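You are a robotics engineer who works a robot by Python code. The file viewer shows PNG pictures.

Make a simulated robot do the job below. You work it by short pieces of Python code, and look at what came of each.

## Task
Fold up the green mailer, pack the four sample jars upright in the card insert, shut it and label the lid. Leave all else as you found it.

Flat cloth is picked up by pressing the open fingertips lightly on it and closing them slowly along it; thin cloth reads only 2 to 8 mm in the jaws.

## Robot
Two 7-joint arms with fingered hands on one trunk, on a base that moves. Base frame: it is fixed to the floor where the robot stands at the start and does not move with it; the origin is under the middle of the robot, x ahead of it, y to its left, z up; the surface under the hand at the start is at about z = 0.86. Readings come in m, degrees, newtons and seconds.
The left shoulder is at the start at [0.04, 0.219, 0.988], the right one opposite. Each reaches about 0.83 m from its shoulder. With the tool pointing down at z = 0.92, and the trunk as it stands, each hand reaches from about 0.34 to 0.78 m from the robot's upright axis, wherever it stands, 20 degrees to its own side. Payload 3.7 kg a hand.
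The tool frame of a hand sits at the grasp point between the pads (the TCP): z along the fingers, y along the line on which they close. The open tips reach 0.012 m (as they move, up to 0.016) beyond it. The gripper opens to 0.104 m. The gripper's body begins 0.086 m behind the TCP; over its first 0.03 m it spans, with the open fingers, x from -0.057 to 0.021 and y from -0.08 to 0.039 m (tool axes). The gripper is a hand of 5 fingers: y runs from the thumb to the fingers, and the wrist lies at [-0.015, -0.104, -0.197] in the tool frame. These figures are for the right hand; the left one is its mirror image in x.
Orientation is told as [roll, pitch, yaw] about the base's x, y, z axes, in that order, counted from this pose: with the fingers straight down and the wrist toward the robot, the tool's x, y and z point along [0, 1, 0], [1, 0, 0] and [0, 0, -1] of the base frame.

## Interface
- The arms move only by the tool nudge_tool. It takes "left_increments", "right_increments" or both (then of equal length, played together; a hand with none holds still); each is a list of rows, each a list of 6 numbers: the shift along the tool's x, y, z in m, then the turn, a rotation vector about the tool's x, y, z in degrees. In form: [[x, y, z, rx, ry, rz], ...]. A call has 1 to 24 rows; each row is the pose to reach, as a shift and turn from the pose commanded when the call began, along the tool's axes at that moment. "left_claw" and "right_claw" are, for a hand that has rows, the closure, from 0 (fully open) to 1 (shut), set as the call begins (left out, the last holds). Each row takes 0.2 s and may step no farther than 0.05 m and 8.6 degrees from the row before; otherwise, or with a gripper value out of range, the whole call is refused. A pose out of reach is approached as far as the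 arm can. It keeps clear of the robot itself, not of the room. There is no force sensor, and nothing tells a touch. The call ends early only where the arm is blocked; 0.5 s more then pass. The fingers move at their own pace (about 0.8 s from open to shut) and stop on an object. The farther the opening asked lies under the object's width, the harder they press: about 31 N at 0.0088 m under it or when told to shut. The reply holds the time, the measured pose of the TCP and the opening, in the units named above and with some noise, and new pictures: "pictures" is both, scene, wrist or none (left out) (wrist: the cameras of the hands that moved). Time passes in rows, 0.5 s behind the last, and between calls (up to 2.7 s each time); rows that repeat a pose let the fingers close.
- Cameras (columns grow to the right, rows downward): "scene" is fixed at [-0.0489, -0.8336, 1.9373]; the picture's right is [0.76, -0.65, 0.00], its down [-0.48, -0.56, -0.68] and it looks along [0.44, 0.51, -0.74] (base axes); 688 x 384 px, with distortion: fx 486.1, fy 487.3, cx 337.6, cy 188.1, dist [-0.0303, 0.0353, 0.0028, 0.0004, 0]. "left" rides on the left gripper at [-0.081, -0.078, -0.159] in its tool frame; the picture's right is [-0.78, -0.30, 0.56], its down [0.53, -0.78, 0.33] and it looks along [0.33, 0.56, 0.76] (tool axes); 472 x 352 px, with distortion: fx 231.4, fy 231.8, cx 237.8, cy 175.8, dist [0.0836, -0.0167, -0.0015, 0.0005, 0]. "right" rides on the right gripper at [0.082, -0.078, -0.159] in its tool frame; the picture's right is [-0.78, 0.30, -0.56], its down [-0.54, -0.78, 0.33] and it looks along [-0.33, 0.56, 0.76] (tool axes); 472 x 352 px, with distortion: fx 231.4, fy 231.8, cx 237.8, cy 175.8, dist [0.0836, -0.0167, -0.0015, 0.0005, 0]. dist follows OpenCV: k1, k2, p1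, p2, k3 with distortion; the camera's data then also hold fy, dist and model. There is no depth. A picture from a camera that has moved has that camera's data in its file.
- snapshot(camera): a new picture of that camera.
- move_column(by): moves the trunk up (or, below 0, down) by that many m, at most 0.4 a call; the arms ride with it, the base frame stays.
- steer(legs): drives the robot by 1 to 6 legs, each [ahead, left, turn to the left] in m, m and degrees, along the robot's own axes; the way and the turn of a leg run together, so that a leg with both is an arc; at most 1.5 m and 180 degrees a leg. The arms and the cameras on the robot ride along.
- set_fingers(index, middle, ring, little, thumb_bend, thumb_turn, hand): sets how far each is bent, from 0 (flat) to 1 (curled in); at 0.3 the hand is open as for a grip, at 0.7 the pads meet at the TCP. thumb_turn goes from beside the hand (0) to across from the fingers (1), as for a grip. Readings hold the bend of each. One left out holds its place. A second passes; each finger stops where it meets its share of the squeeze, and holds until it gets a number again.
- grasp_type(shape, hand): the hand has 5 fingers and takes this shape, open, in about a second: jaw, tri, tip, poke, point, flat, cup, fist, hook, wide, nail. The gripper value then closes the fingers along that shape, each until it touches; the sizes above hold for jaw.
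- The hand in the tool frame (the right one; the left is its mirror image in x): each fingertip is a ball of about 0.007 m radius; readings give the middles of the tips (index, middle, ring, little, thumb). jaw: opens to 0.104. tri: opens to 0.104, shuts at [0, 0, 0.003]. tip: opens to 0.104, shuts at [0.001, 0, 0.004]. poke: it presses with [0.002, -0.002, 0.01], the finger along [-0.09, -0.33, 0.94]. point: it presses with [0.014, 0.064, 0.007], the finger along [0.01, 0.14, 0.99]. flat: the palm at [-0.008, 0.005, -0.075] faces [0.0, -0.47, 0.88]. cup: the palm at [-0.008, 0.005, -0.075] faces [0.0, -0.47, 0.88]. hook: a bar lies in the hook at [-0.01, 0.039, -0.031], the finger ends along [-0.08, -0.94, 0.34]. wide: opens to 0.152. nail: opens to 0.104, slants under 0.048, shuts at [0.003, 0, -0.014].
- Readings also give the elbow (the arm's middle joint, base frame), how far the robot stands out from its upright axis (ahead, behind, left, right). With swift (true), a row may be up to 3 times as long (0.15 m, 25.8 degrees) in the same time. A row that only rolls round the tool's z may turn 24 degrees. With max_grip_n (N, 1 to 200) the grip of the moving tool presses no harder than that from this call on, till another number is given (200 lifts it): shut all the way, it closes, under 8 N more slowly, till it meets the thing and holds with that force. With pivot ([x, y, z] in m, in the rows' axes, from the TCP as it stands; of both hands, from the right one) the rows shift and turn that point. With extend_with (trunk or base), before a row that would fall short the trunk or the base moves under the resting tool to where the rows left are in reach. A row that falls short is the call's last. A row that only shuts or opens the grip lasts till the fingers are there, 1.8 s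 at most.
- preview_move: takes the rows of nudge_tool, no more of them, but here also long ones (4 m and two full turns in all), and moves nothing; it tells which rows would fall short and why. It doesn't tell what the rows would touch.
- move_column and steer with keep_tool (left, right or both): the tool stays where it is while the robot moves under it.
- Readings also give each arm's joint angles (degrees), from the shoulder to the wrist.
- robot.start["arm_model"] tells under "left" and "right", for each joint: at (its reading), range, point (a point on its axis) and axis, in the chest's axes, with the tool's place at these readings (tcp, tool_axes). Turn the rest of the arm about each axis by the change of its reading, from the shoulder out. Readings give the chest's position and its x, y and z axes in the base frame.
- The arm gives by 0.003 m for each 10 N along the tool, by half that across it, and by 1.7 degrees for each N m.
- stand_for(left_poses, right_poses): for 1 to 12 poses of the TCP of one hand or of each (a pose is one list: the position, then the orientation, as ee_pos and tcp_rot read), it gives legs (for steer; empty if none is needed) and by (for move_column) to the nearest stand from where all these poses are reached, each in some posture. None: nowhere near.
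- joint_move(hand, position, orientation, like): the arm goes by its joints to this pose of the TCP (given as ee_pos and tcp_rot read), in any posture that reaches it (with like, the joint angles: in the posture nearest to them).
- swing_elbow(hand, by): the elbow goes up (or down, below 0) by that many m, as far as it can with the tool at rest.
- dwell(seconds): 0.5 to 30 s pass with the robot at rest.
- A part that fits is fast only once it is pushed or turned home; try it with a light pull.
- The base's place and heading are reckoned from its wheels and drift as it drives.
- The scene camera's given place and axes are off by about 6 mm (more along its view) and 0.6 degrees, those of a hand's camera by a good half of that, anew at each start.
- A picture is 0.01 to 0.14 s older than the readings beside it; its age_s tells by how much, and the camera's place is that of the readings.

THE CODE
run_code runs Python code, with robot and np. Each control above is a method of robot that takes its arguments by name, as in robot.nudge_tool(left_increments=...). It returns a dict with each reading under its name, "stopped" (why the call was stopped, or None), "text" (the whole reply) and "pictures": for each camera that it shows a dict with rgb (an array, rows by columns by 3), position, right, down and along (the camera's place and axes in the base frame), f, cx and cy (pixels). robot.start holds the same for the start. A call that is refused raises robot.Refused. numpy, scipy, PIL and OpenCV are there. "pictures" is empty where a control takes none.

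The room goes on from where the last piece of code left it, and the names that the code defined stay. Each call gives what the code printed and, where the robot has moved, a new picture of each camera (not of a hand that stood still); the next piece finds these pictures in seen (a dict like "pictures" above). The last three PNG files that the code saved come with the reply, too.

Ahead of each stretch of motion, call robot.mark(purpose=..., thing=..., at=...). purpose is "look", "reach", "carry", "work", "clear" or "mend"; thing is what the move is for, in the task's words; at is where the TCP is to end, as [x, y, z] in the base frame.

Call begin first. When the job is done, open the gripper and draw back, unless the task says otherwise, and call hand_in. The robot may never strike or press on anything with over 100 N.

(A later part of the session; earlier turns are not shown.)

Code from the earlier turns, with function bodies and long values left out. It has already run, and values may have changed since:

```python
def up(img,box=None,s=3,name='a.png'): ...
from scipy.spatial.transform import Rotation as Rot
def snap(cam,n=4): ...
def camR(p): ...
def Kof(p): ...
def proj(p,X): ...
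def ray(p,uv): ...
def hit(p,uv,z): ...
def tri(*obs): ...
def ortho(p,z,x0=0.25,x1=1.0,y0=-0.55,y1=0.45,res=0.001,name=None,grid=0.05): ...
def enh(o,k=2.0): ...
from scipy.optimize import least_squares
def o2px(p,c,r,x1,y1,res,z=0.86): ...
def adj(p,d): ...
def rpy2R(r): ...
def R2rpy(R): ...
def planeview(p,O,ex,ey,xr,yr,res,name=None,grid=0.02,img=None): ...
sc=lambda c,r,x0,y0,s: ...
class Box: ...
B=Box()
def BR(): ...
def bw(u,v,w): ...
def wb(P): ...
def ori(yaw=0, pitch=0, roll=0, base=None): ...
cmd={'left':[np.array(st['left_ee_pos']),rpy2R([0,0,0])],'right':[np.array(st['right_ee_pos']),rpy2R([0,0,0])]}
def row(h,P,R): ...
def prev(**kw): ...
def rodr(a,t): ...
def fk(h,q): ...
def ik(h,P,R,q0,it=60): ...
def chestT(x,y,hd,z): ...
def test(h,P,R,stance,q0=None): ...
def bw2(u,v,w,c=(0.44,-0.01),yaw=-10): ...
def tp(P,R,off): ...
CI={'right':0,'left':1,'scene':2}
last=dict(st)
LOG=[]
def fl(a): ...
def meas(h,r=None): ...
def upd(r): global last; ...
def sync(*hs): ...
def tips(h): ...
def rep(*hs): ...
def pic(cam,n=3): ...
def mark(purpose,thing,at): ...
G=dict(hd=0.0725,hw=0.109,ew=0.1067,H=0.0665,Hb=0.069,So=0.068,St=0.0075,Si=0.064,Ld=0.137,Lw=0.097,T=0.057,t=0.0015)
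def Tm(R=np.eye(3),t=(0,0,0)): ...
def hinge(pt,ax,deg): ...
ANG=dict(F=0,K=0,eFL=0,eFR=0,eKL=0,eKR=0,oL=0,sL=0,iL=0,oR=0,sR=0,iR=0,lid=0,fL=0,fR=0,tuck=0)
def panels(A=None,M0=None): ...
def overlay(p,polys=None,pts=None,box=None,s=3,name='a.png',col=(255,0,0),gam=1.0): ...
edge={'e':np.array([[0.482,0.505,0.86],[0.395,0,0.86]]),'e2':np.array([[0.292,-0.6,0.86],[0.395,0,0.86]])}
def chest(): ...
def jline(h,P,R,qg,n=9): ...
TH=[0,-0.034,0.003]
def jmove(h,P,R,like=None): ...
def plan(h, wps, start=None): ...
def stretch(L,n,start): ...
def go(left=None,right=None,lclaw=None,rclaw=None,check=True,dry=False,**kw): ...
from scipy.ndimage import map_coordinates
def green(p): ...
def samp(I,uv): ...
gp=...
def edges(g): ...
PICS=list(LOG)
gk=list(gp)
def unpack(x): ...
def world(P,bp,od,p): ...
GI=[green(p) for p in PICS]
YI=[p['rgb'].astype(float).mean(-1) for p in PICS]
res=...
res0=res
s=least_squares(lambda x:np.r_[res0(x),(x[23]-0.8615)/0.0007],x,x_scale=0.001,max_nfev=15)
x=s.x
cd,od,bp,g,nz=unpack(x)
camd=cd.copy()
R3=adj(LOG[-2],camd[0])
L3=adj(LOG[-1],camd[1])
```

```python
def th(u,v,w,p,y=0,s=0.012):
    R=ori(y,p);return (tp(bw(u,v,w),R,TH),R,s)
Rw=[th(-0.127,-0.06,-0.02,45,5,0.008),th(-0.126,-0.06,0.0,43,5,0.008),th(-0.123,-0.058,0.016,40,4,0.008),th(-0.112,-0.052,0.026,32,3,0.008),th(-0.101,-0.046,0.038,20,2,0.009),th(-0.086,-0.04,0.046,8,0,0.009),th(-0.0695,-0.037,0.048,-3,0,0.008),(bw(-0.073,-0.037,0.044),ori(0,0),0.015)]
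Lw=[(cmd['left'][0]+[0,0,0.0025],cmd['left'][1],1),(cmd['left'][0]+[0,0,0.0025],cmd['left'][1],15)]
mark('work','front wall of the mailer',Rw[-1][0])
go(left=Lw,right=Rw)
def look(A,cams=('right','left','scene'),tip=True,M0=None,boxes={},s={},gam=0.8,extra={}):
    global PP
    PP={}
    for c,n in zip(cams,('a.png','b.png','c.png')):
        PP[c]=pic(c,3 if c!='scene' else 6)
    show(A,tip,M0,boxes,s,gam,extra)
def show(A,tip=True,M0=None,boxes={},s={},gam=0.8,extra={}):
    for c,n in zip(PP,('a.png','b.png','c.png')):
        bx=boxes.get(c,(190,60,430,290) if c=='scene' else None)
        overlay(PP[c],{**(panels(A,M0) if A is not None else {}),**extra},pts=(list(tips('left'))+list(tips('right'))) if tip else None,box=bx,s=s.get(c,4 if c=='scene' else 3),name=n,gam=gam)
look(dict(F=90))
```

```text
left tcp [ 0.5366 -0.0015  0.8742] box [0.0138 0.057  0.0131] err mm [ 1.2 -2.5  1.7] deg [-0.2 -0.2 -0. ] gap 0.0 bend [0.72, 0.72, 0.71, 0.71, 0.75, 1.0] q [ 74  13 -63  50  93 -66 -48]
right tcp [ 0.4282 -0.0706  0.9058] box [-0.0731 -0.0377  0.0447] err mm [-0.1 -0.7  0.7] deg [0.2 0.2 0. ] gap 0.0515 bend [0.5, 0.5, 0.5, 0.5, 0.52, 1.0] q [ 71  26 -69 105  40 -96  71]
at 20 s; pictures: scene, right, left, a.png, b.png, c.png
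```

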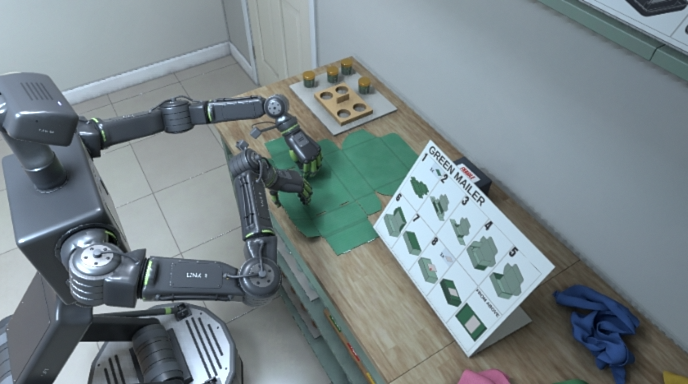

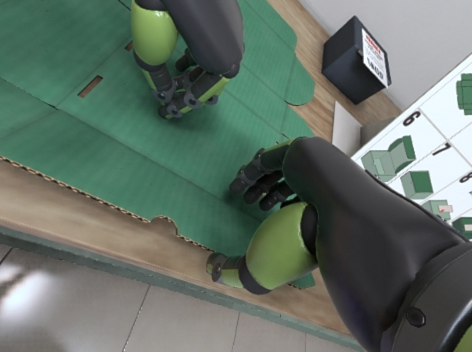

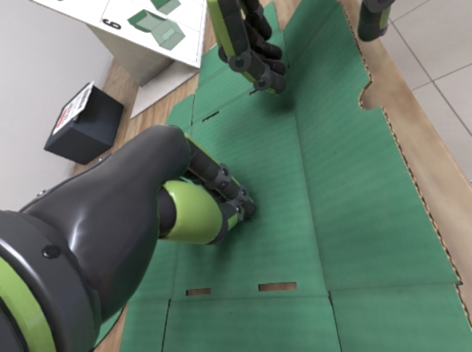

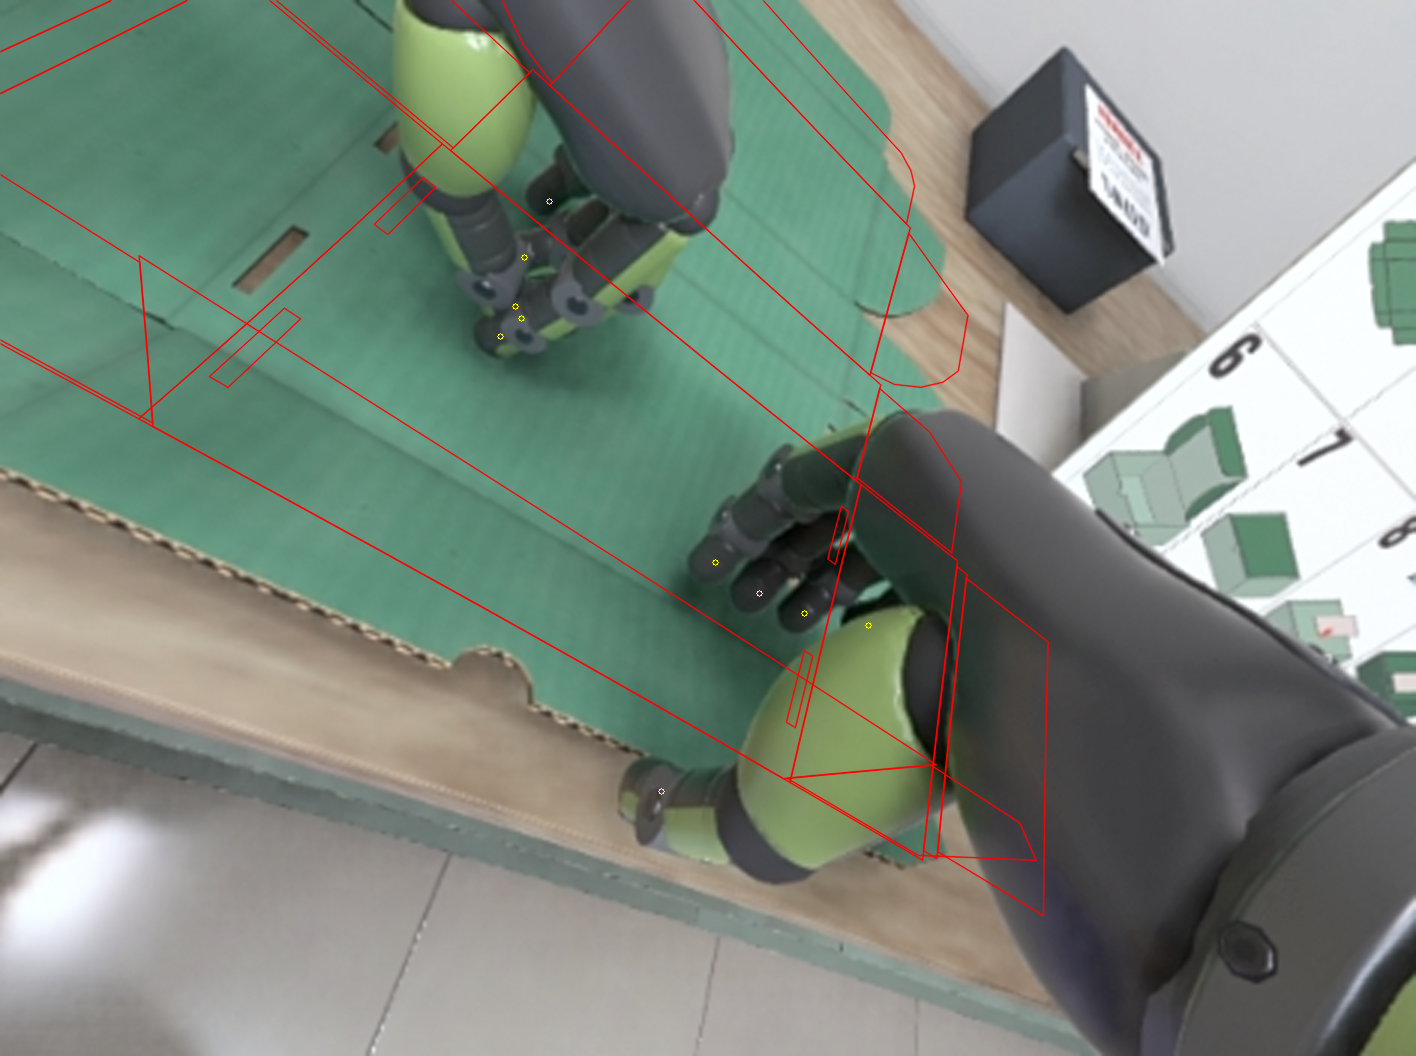

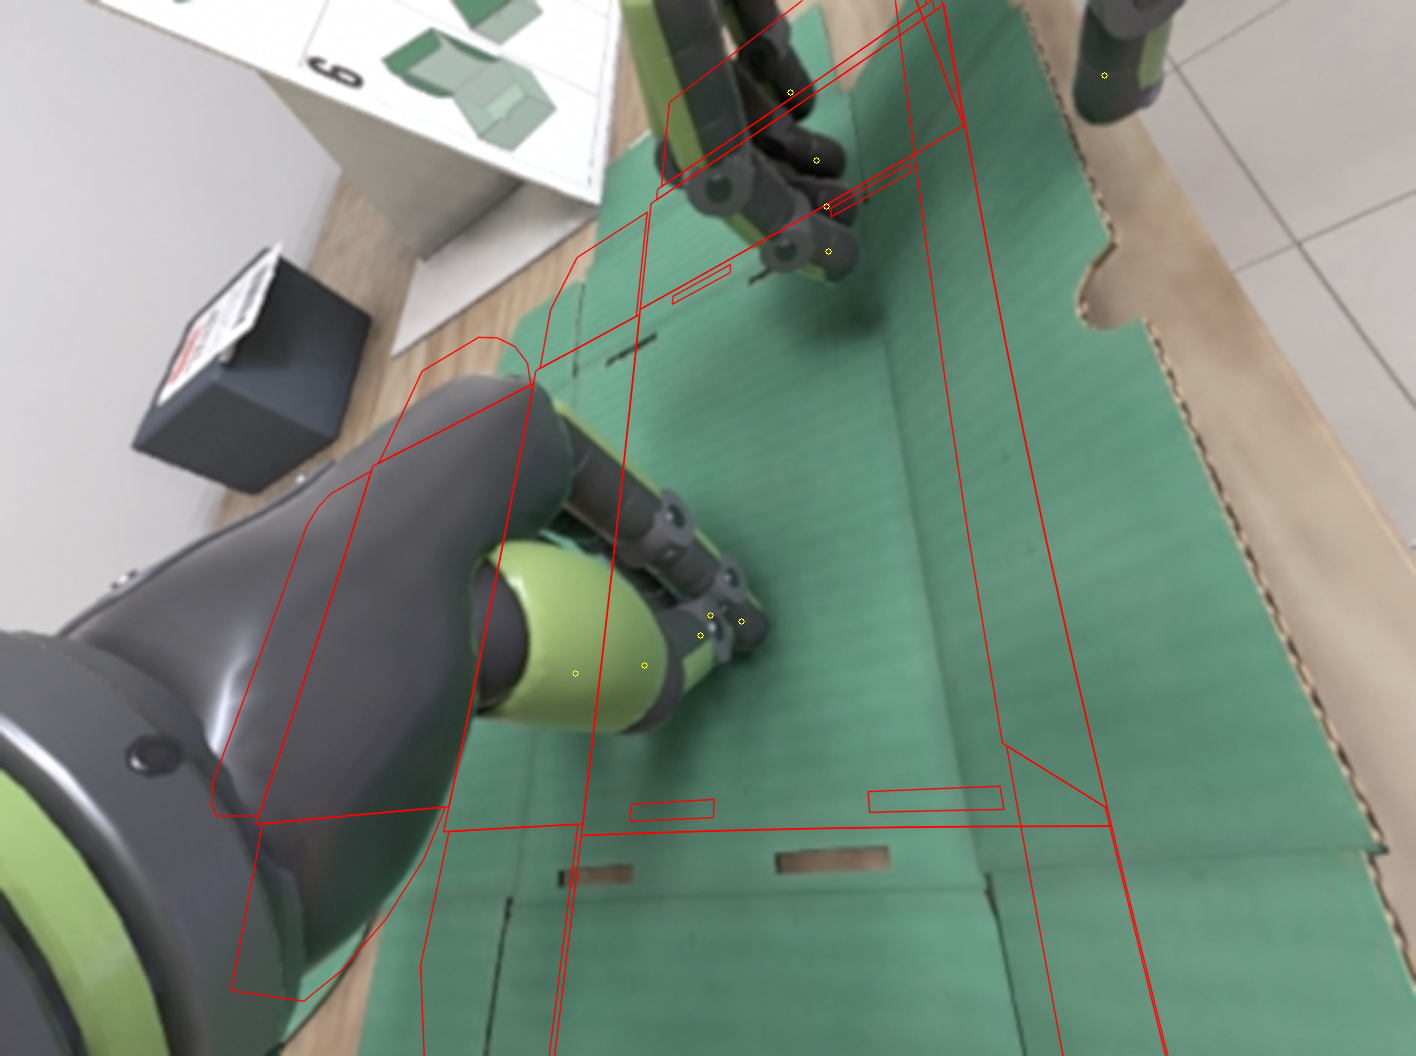

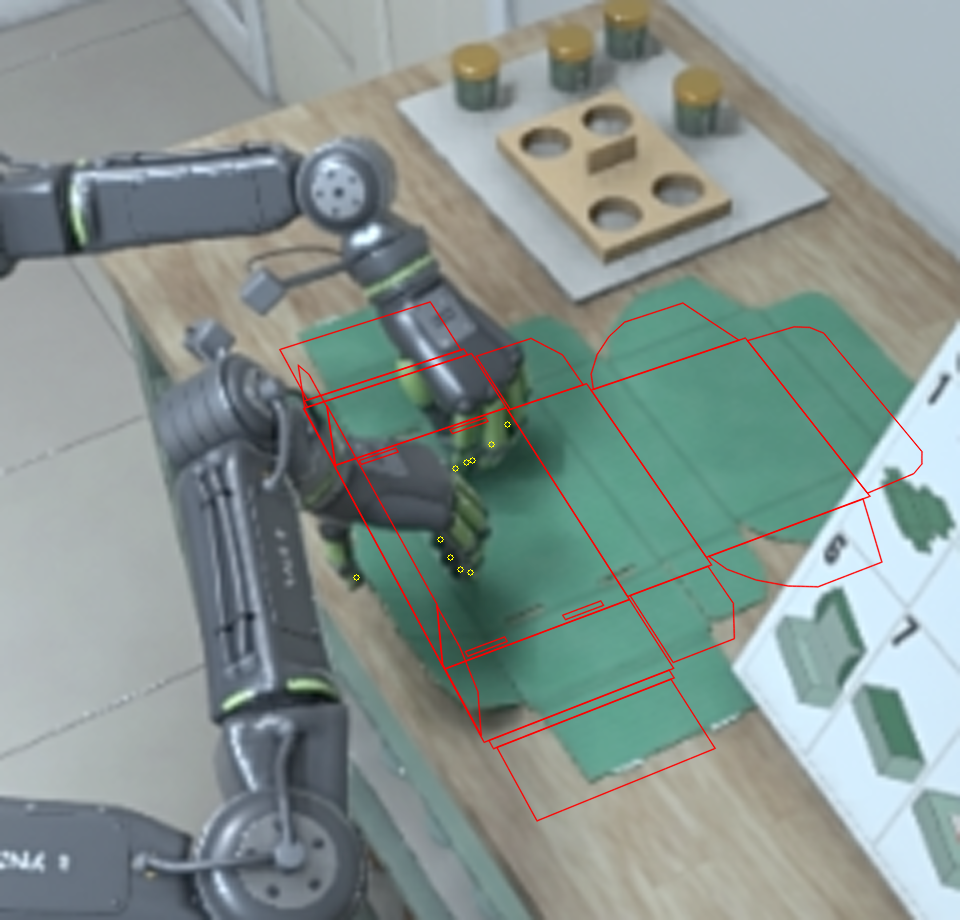

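```python
def frames(A=None,M0=None):
    a=dict(ANG);a.update(A or {});g=G;hd=g['hd'];ew=g['ew'];hw=g['hw'];t=0
    M0=Tm(BR(),B.c) if M0 is None else M0
    o={'base':M0};o['F']=M0@hinge((-hd,0,t),(0,1,0),a['F']);o['K']=M0@hinge((hd,0,t),(0,-1,0),a['K'])
    u0=hd+g['Hb'];u1=u0+g['Ld'];o['lid']=o['K']@hinge((u0,0,t),(0,-1,0),a['lid']);o['tuck']=o['lid']@hinge((u1,0,t),(0,-1,0),a['tuck'])
    for s,n in ((1,'L'),(-1,'R')):
        o['eF'+n]=o['F']@hinge((0,s*ew,t),(s,0,0),a['eF'+n]);o['eK'+n]=o['K']@hinge((0,s*ew,t),(s,0,0),a['eK'+n])
        v1=hw+g['So'];v2=v1+g['St']
        o['o'+n]=M0@hinge((0,s*hw,t),(s,0,0),a['o'+n]);o['s'+n]=o['o'+n]@hinge((0,s*v1,t),(s,0,0),a['s'+n]);o['i'+n]=o['s'+n]@hinge((0,s*v2,t),(s,0,0),a['i'+n])
        o['f'+n]=o['lid']@hinge((0,s*g['Lw'],t),(s,0,0),a['f'+n])
    return o
def kp(pn,u,v,A=None,M0=None,w=0): return (frames(A,M0)[pn]@np.array([u,v,w,1]))[:3]
def unz(c,r,cam,box=None,s=None):
    if cam=='scene': box=box or (190,60);s=s or 4
    else: box=box or (0,0);s=s or 3
    return np.array([box[0]+(c+0.5)/s-0.5,box[1]+(r+0.5)/s-0.5])
def fit(obs,A,free,pose='xy',setB=True):
    # obs: (cam,panel,u,v,(col,row) in shown picture[,box,s])
    A=dict(A)
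    def mk(x):
        M=Tm(Rot.from_euler('z',B.yaw+x[2],degrees=True).as_matrix()@Rot.from_euler('xy',x[4:6],degrees=True).as_matrix(),B.c+np.array([x[0],x[1],x[3]])/1000)
        return {**A,**dict(zip(free,x[6:]))},M
    def rs(x):
        a,M=mk(x);Fr=frames(a,M);r=[]
        for o in obs:
            r+=list(np.nan_to_num(proj(PP[o[0]],(Fr[o[1]]@[o[2],o[3],0,1])[:3])-unz(*o[4],o[0],*o[5:]),nan=300))
        r+=list(x[3:6]*(1e-3 if pose=='6d' else 100))+list(x[:3]*(1e-3 if pose else 100))
        return np.array(r)
    s=least_squares(rs,np.r_[np.zeros(6),[A.get(k,0) for k in free]],loss='soft_l1');a,M=mk(s.x)
    print('d',np.round(s.x[:6],1),{k:round(float(a[k]),1) for k in free},'res',np.round(np.linalg.norm(s.fun[:-6].reshape(-1,2),axis=1),1))
    if setB and pose=='xy': B.c=M[:3,3].copy();B.c[2]=0.8611;B.yaw+=s.x[2];print('B',np.round(B.c,4),round(B.yaw,2))
    return a,M
SM=0.1013
obs=[('left','base',-0.0231,SM,(777,863)),('left','base',-0.052,SM,(888,857)),('left','base',0.0231,SM,(632,874)),('left','base',0.052,-SM,(608,363)),('left','base',0.0231,-SM,(656,337)),
('right','base',-0.052,SM,(241,286)),('right','base',-0.0231,SM,(301,232)),('left','F',-0.1383,0.1046,(1385,850)),('left','F',-0.1383,0.011,(1143,319)),('left','F',-0.1383,-0.011,(1112,240)),('right','F',-0.1383,0.011,(450,662)),('right','F',-0.1383,-0.011,(530,703))]
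A,_=fit(obs,dict(F=45),['F']);show(A)
print(np.round([wb(t) for t in tips('right')],4));print(np.round([wb(t) for t in tips('left')],4));print(last['left_fingertips'])
```

```text
d [33.3  7.   2.8  0.   0.   0. ] {'F': 28.3} res [0.5 0.6 1.2 0.6 1.  2.4 0.6 3.8 1.1 1.8 1.8 0.7]
B [ 0.5419 -0.0461  0.8611] -12.17
[[-0.0724 -0.0431  0.0413]
 [-0.0731 -0.0613  0.0406]
 [-0.0731 -0.0767  0.0444]
 [-0.0724 -0.0922  0.0567]
 [-0.1389 -0.0474  0.0421]]
[[-0.0215  0.0412  0.0107]
 [-0.0071  0.0422  0.0108]
 [ 0.012   0.048   0.013 ]
 [ 0.0276  0.0505  0.0256]
 [-0.0133  0.0387  0.0147]]
[[-0.007, -0.001, 0.0023], [0.0071, 0.0022, 0.0025], [0.027, 0.0024, 0.0004], [0.0427, 0.0057, -0.012], [0.0001, 0.0041, -0.0012]]
at 20 s; pictures: a.png, b.png, c.png
```

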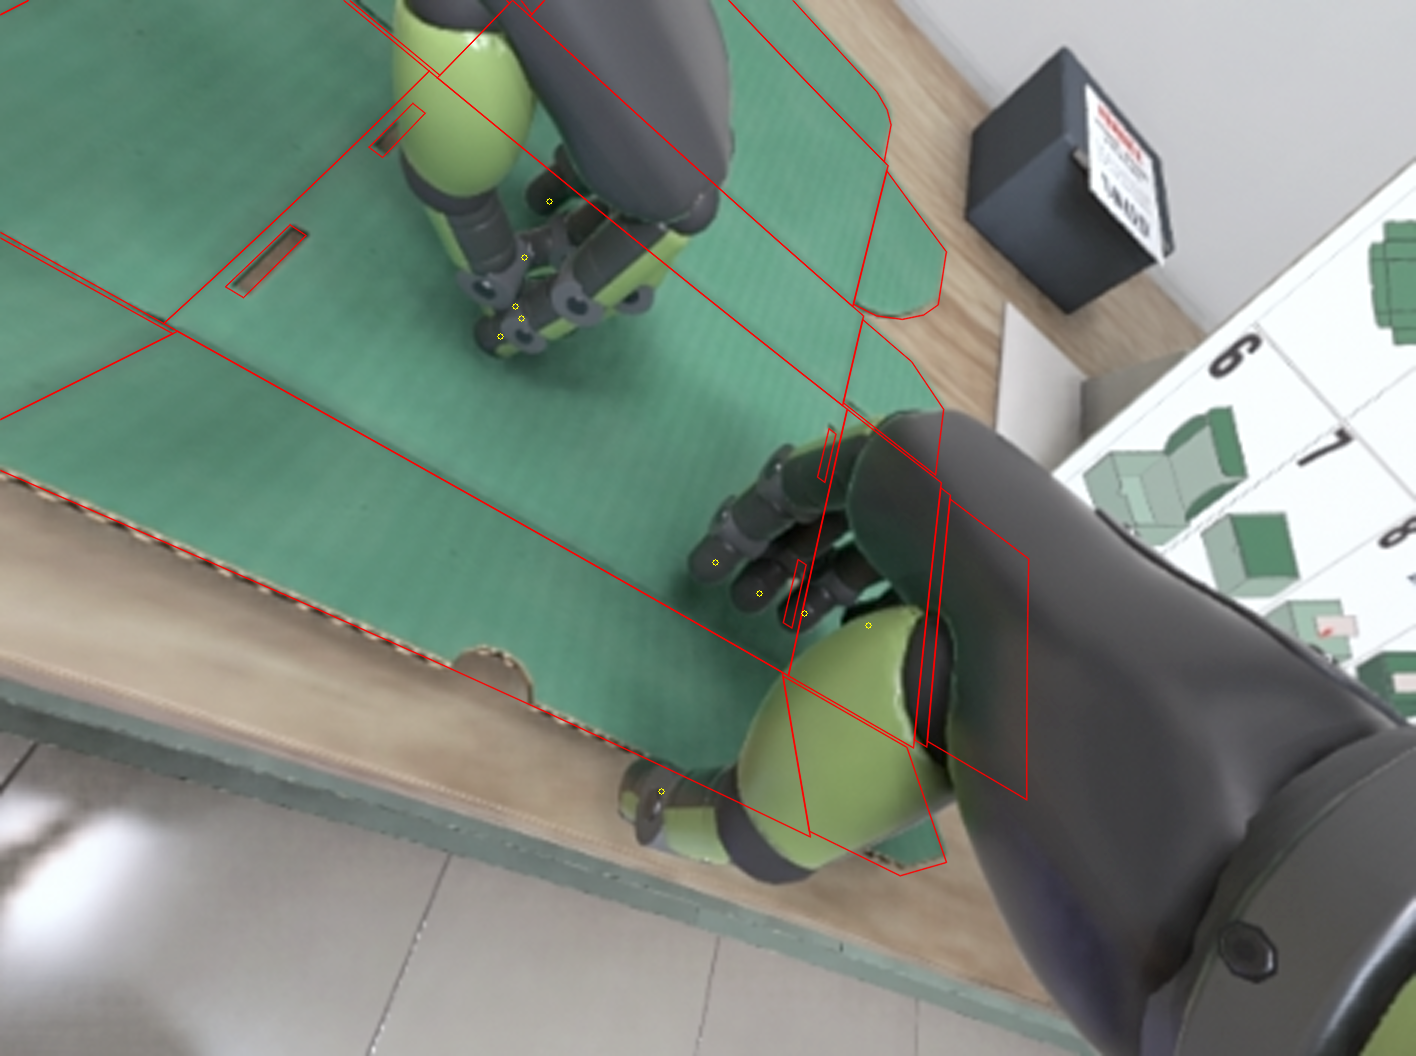

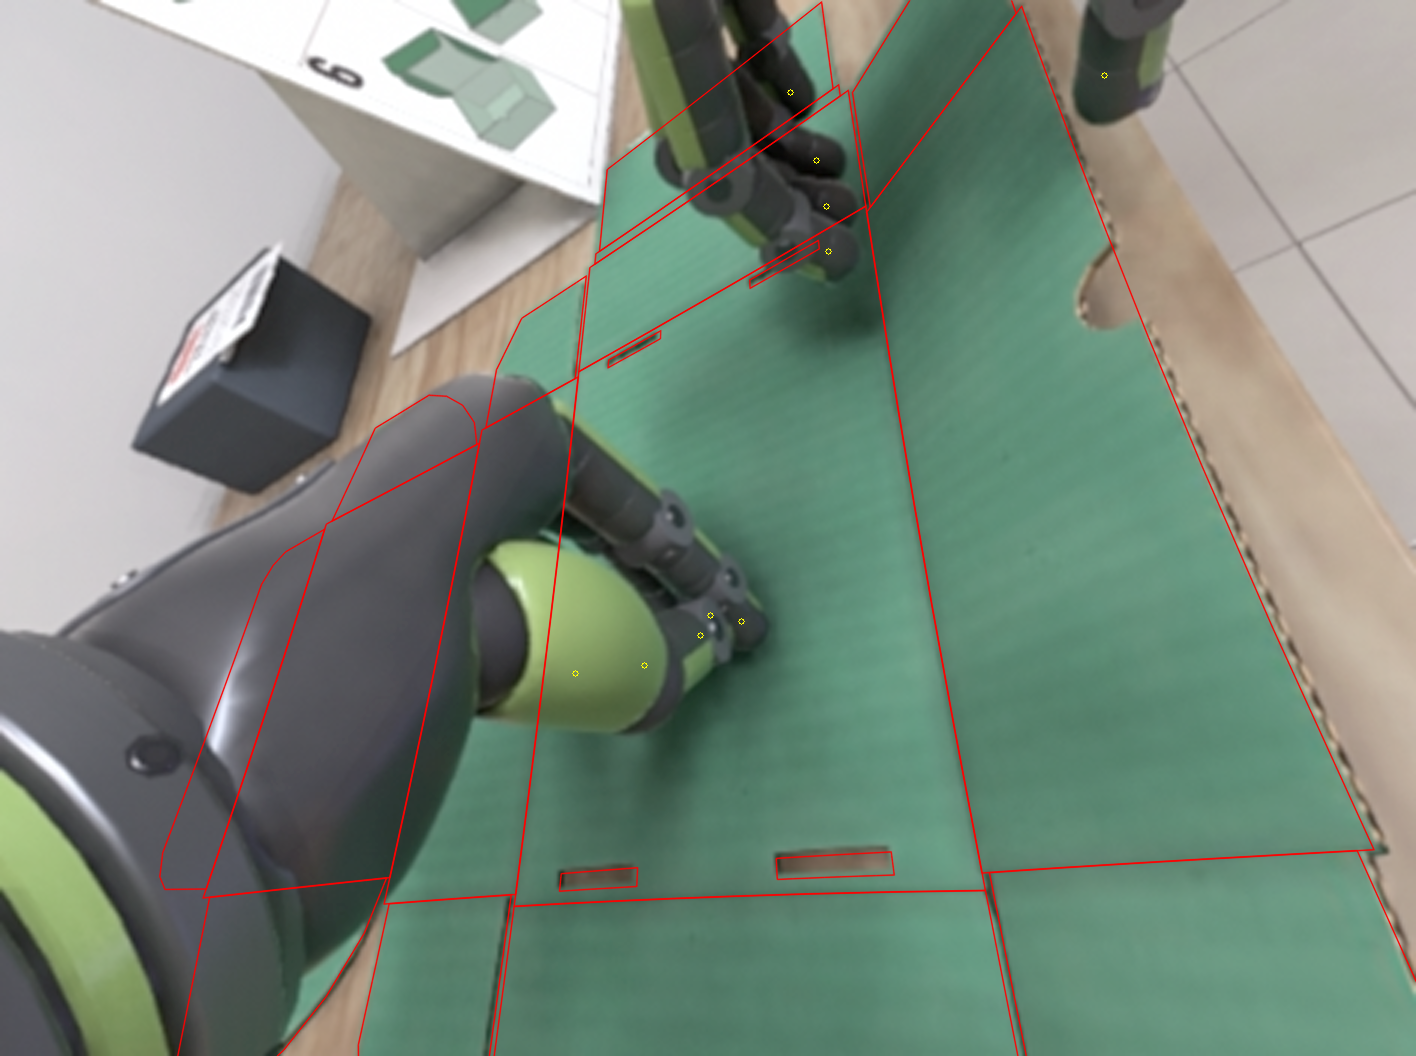

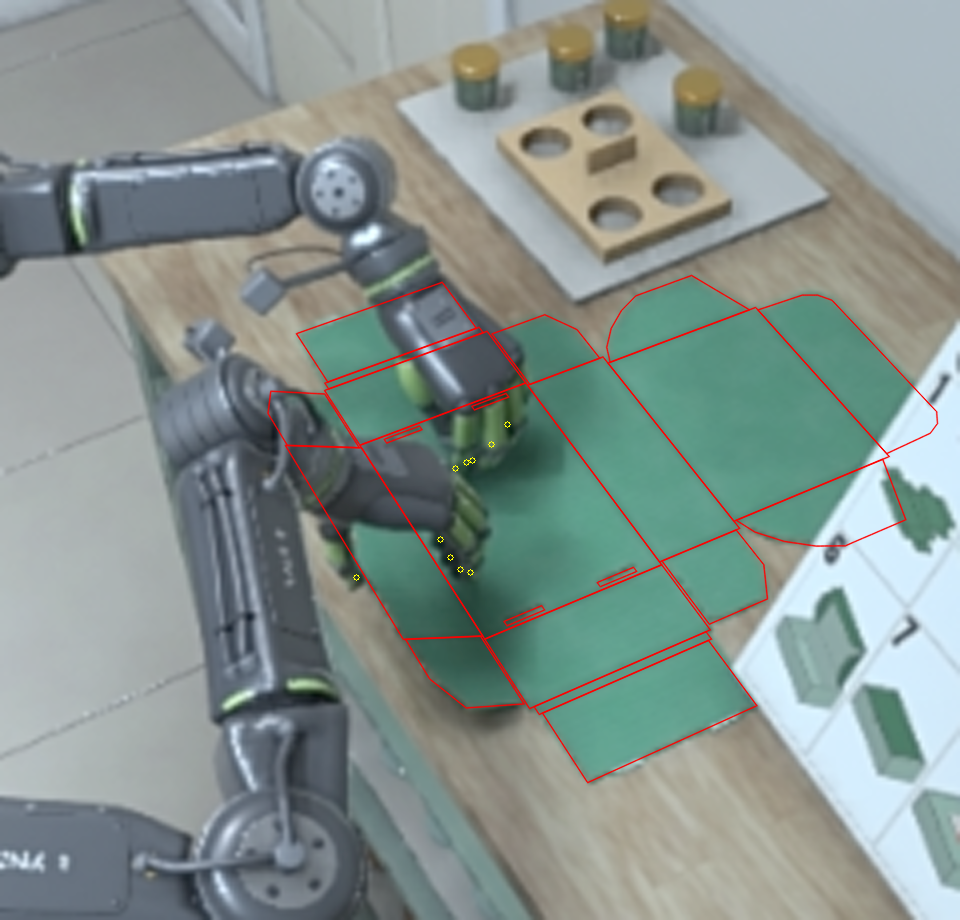

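```python
TB=[0,-0.034,0.007]
def tb(u,v,w,p,y=0,s=0.012):
    R=ori(y,p);return (tp(bw(u,v,w),R,TB),R,s)
RLh=ori(-78,0)
mark('mend','base of the mailer',bw(0.022,0.048,0.0085))
go(left=[(cmd['left'][0]+[0,0,0.015],cmd['left'][1],2),(bw(0.022,0.048,0.026),RLh,3),(bw(0.022,0.048,0.0085),RLh,3)],
   right=[tb(-0.156,-0.055,0.032,28,0,4),tb(-0.15,-0.055,0.011,45,0,3),tb(-0.134,-0.055,0.010,45,0,2)],lclaw=0.5)
print(np.round([wb(t) for t in tips('right')],4));print(np.round([wb(t) for t in tips('left')],4));print(last['left_fingertips'])
```

```text
left hand would fall short: row 6, 7, 8, 9 (row 6: the arm is stretched; short by 0.008 m and 1.0 degrees; no clear posture reaches the last pose from here; it does with the base 0.1 m ahead and 0.0 to the left; it does with the tool turned by [0.0, -30.0, 0.0] degrees about the base axes; with extend_with the robot looks for a place from which the rows are in reach)
left fingertips at the last pose, as now bent (base frame): [[0.567, -0.005, 0.869], [0.582, -0.008, 0.87], [0.601, -0.009, 0.872], [0.617, -0.012, 0.884], [0.574, -0.01, 0.873]]
right fingertips at the last pose, as now bent (base frame): [[0.445, -0.075, 0.921], [0.441, -0.092, 0.921], [0.436, -0.107, 0.924], [0.426, -0.12, 0.934], [0.397, -0.071, 0.875]]
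Traceback (most recent call last):
  File "code21", line 7, in <module>
    go(left=[(cmd['left'][0]+[0,0,0.015],cmd['left'][1],2),(bw(0.022,0.048,0.026),RLh,3),(bw(0.022,0.048,0.0085),RLh,3)],
    ~~^^^^^^^^^^^^^^^^^^^^^^^^^^^^^^^^^^^^^^^^^^^^^^^^^^^^^^^^^^^^^^^^^^^^^^^^^^^^^^^^^^^^^^^^^^^^^^^^^^^^^^^^^^^^^^^^^^^
  File "code13", line 34, in go
    if not t.startswith('every row'): print(t);raise RuntimeError('preview failed')
                                               ^^^^^^^^^^^^^^^^^^^^^^^^^^^^^^^^^^^^
RuntimeError: preview failed
at 20 s; pictures: scene
```

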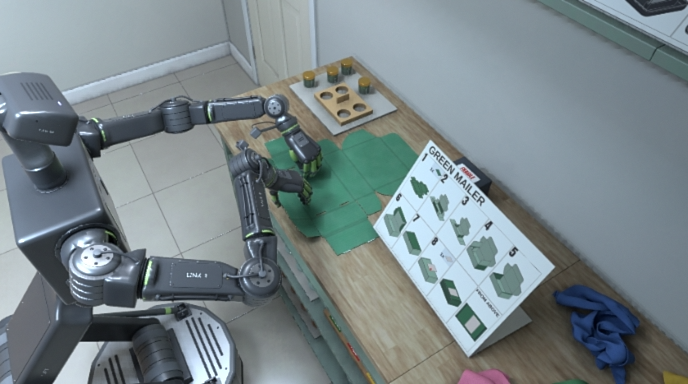

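```python
for y,u,v,rl in ((-45,0.03,0.055,0),(-50,0.028,0.06,0),(-60,0.025,0.06,0),(-35,0.035,0.06,0)):
    R=ori(y,0,rl);print(y,prev(left=[(bw(u,v,0.026),R),(bw(u,v,0.0085),R)]).split('\n')[0])
```

```text
-45 every row is in reach
-50 every row is in reach
-60 every row is in reach
-35 every row is in reach
at 20 s; pictures: scene
```

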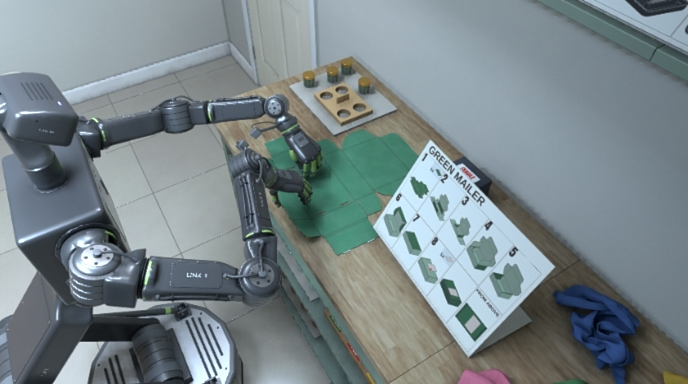

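```python
RLh=ori(-55,0)
mark('mend','base of the mailer',bw(0.025,0.058,0.0085))
go(left=[(cmd['left'][0]+[0,0,0.015],cmd['left'][1],2),(bw(0.025,0.058,0.026),RLh,3),(bw(0.025,0.058,0.0085),RLh,4)],
   right=[tb(-0.156,-0.055,0.032,28,0,4),tb(-0.15,-0.055,0.011,45,0,3),tb(-0.134,-0.055,0.010,45,0,2)],lclaw=0.5)
print(np.round([wb(t) for t in tips('right')],4));print(np.round([wb(t) for t in tips('left')],4));print(last['left_fingertips'])
look(A)
```

```text
left tcp [0.5793 0.0043 0.8746] box [0.026  0.0571 0.0135] err mm [ 1.  -0.9  5. ] deg [-0.3 -0.3  0.1] gap 0.0509 bend [0.5, 0.5, 0.5, 0.5, 0.51, 1.0] q [ 77   9 -66  43  84 -62 -31]
right tcp [ 0.4172 -0.0759  0.8981] box [-0.1156 -0.0554  0.037 ] err mm [-0.7 -0.4 -2. ] deg [-0.2 -0.2 -0.2] gap 0.0515 bend [0.5, 0.5, 0.5, 0.5, 0.52, 1.0] q [ 60  33 -91 122 -22 -92  91]
[[-0.0897 -0.0491  0.0583]
 [-0.0893 -0.0673  0.0581]
 [-0.0915 -0.0826  0.0613]
 [-0.0994 -0.098   0.0711]
 [-0.1368 -0.0564  0.0118]]
[[0.0402 0.0269 0.0103]
 [0.0535 0.036  0.0095]
 [0.0688 0.0454 0.0131]
 [0.0805 0.0517 0.0263]
 [0.0066 0.0835 0.0099]]
[[-0.0057, 0.0329, 0.0034], [0.0104, 0.0331, 0.0042], [0.0283, 0.0342, 0.0007], [0.0415, 0.0359, -0.0125], [-0.0007, -0.0327, 0.0034]]
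at 22 s; pictures: scene, right, left, a.png, b.png, c.png
```

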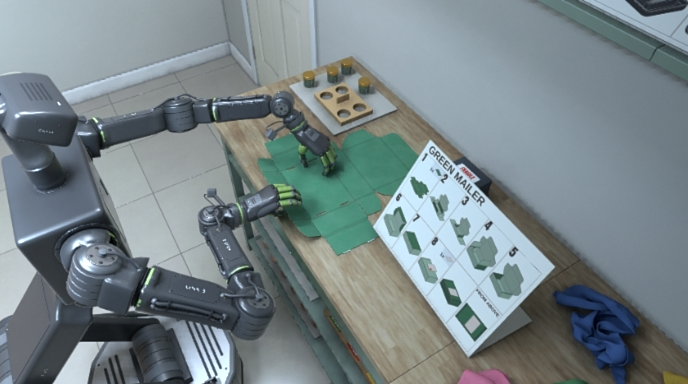

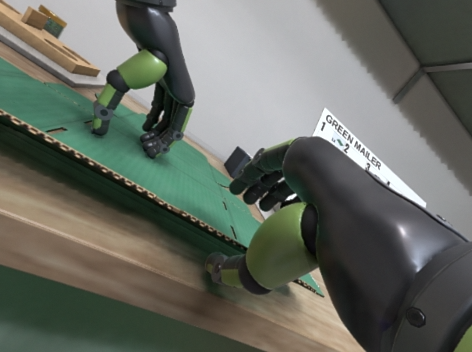

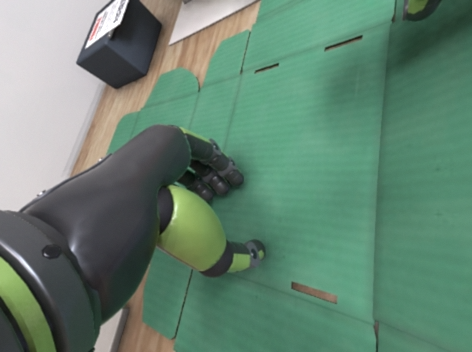

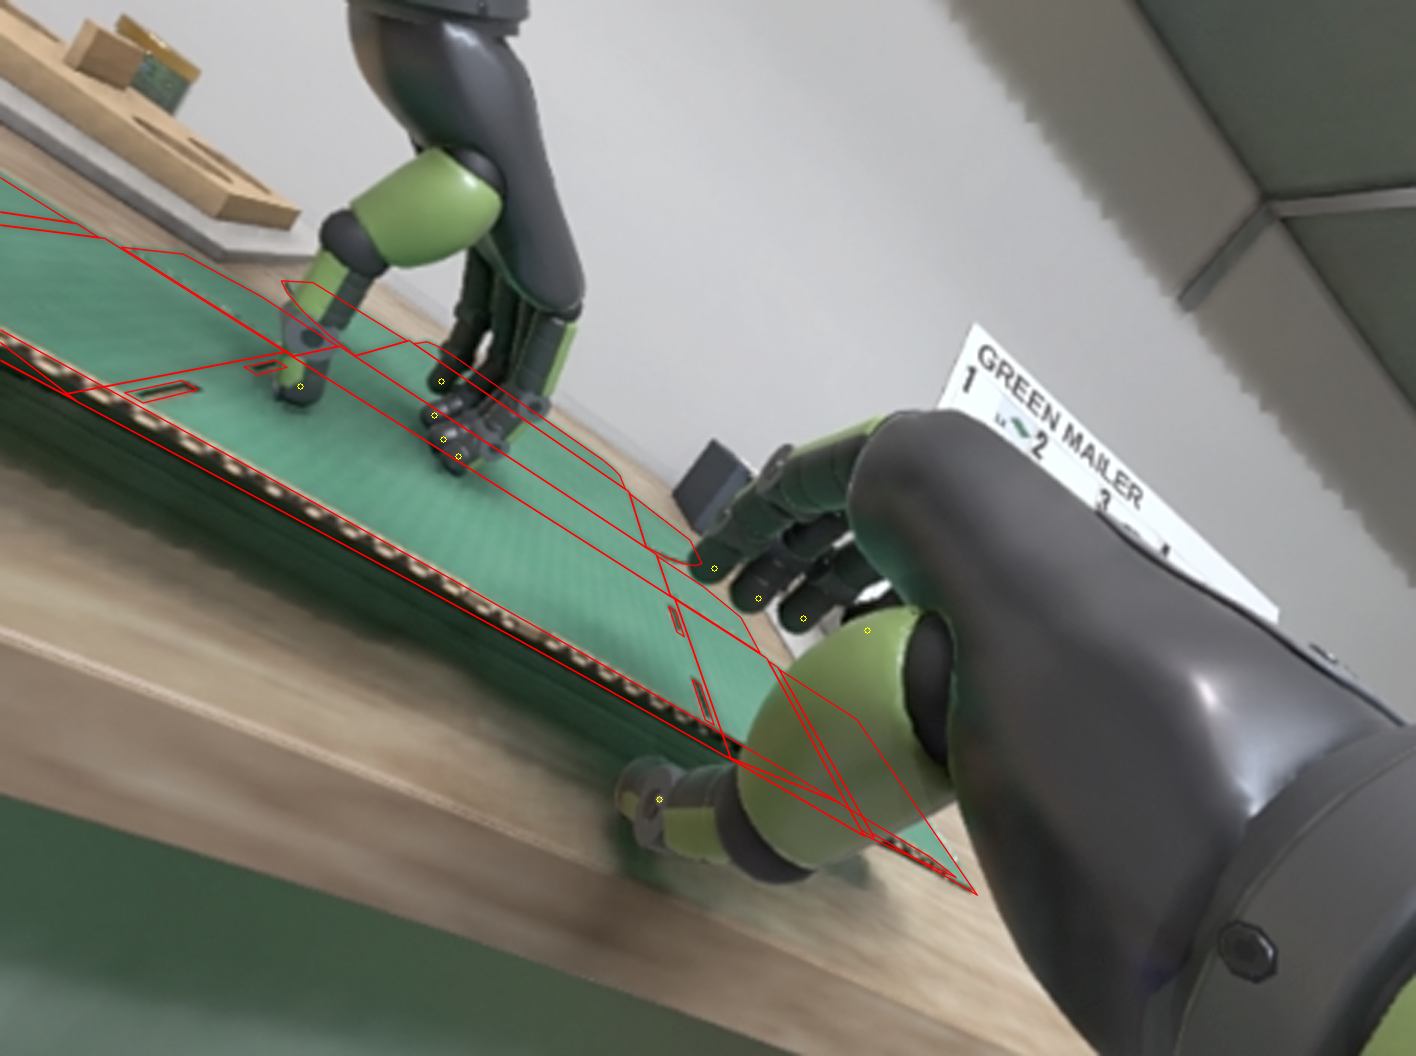

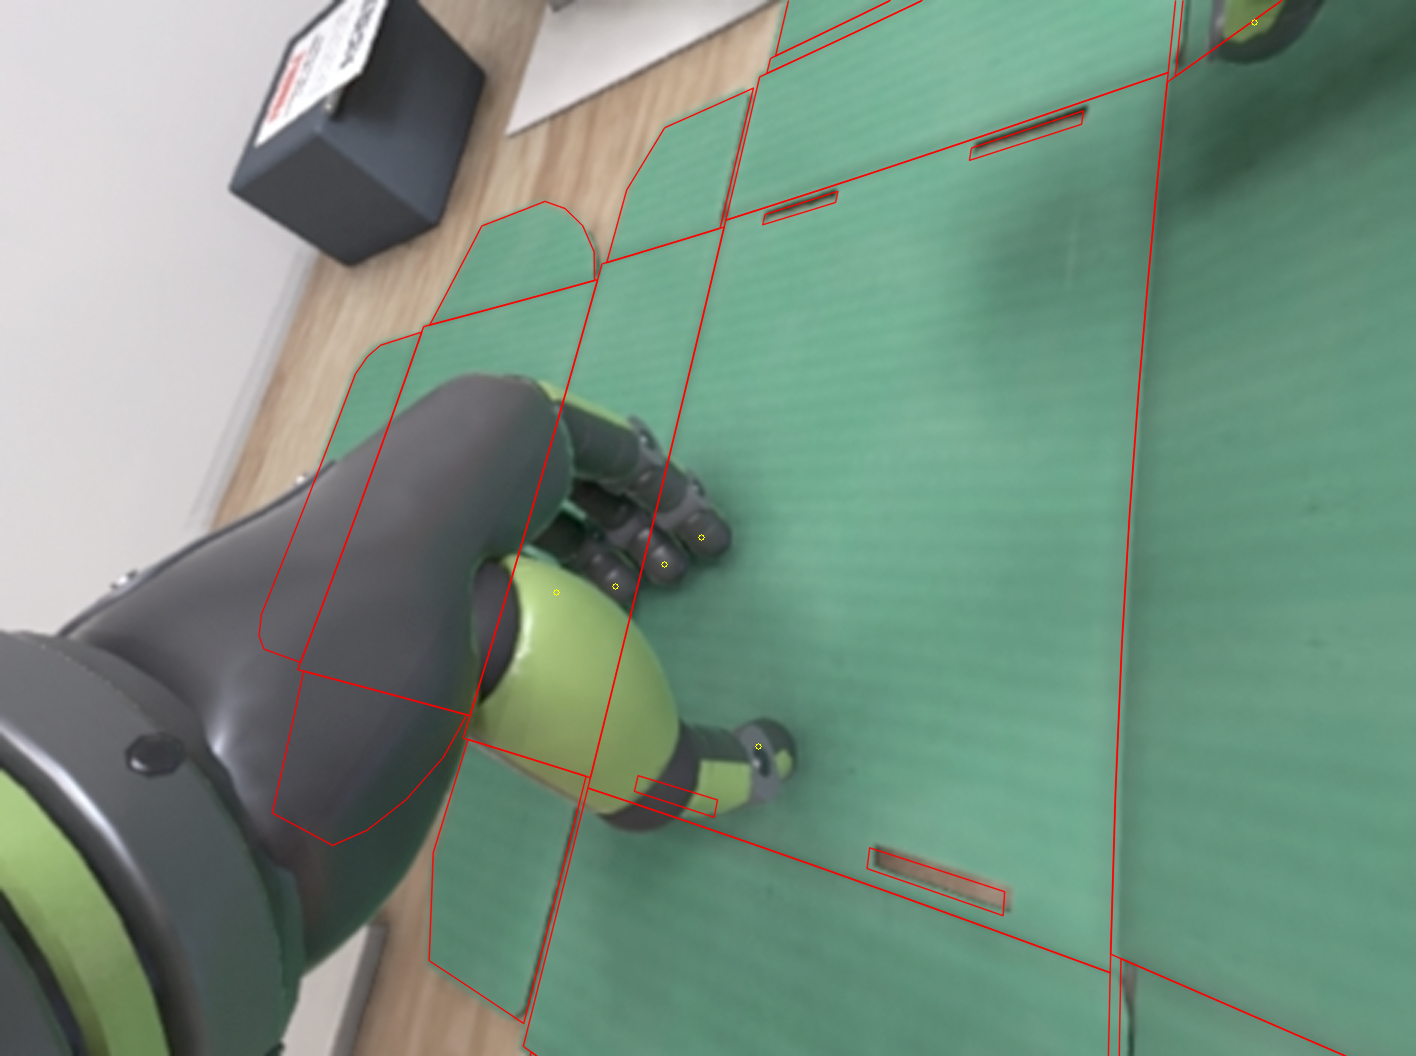

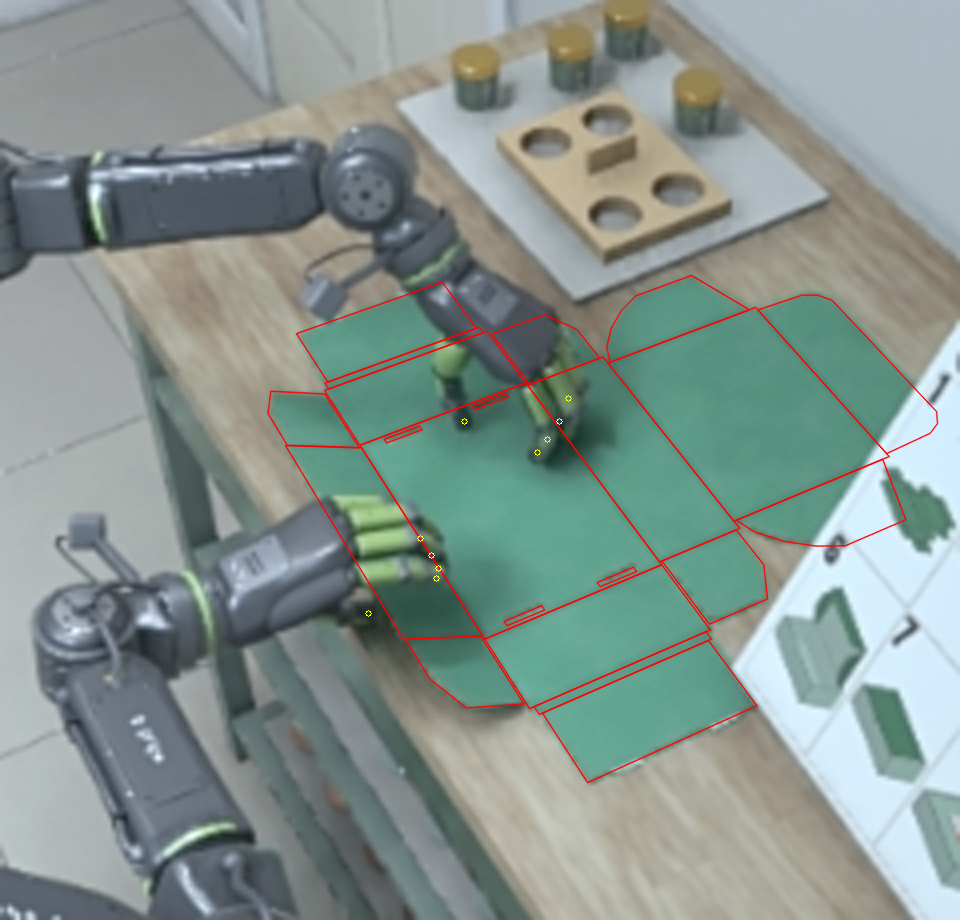

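```python
def arcF(t,r=0.050,off=0.0105):
    a=np.radians(t);return -G['hd']-r*np.cos(a)-off*np.sin(a), r*np.sin(a)-off*np.cos(a)
Rw=[]
for t in (28,36,44,52,60,68,76,84,92,100,108,114,120):
    u,w=arcF(t);p=np.interp(t,[28,55,90,120],[45,45,22,10]);Rw.append(tb(u,-0.055,w,p,0,1))
mark('work','front wall of the mailer',Rw[-1][0])
go(right=Rw);rep('left')
look(dict(F=120))
```

```text
right tcp [ 0.5059 -0.0961  0.9232] box [-0.0246 -0.0565  0.0621] err mm [-1.3 -1.5  0.8] deg [0.2 0.2 0.2] gap 0.0512 bend [0.5, 0.5, 0.5, 0.5, 0.51, 1.0] q [ 76  27 -74  94  35 -80  66]
left tcp [0.5796 0.0041 0.8747] box [0.0263 0.057  0.0136] err mm [ 1.3 -1.   5.1] deg [-0.  -0.3  0.1] gap 0.0531 bend [0.5, 0.5, 0.5, 0.5, 0.49, 0.99] q [ 78   9 -66  42  84 -62 -32]
at 25 s; pictures: scene, right, a.png, b.png, c.png
```

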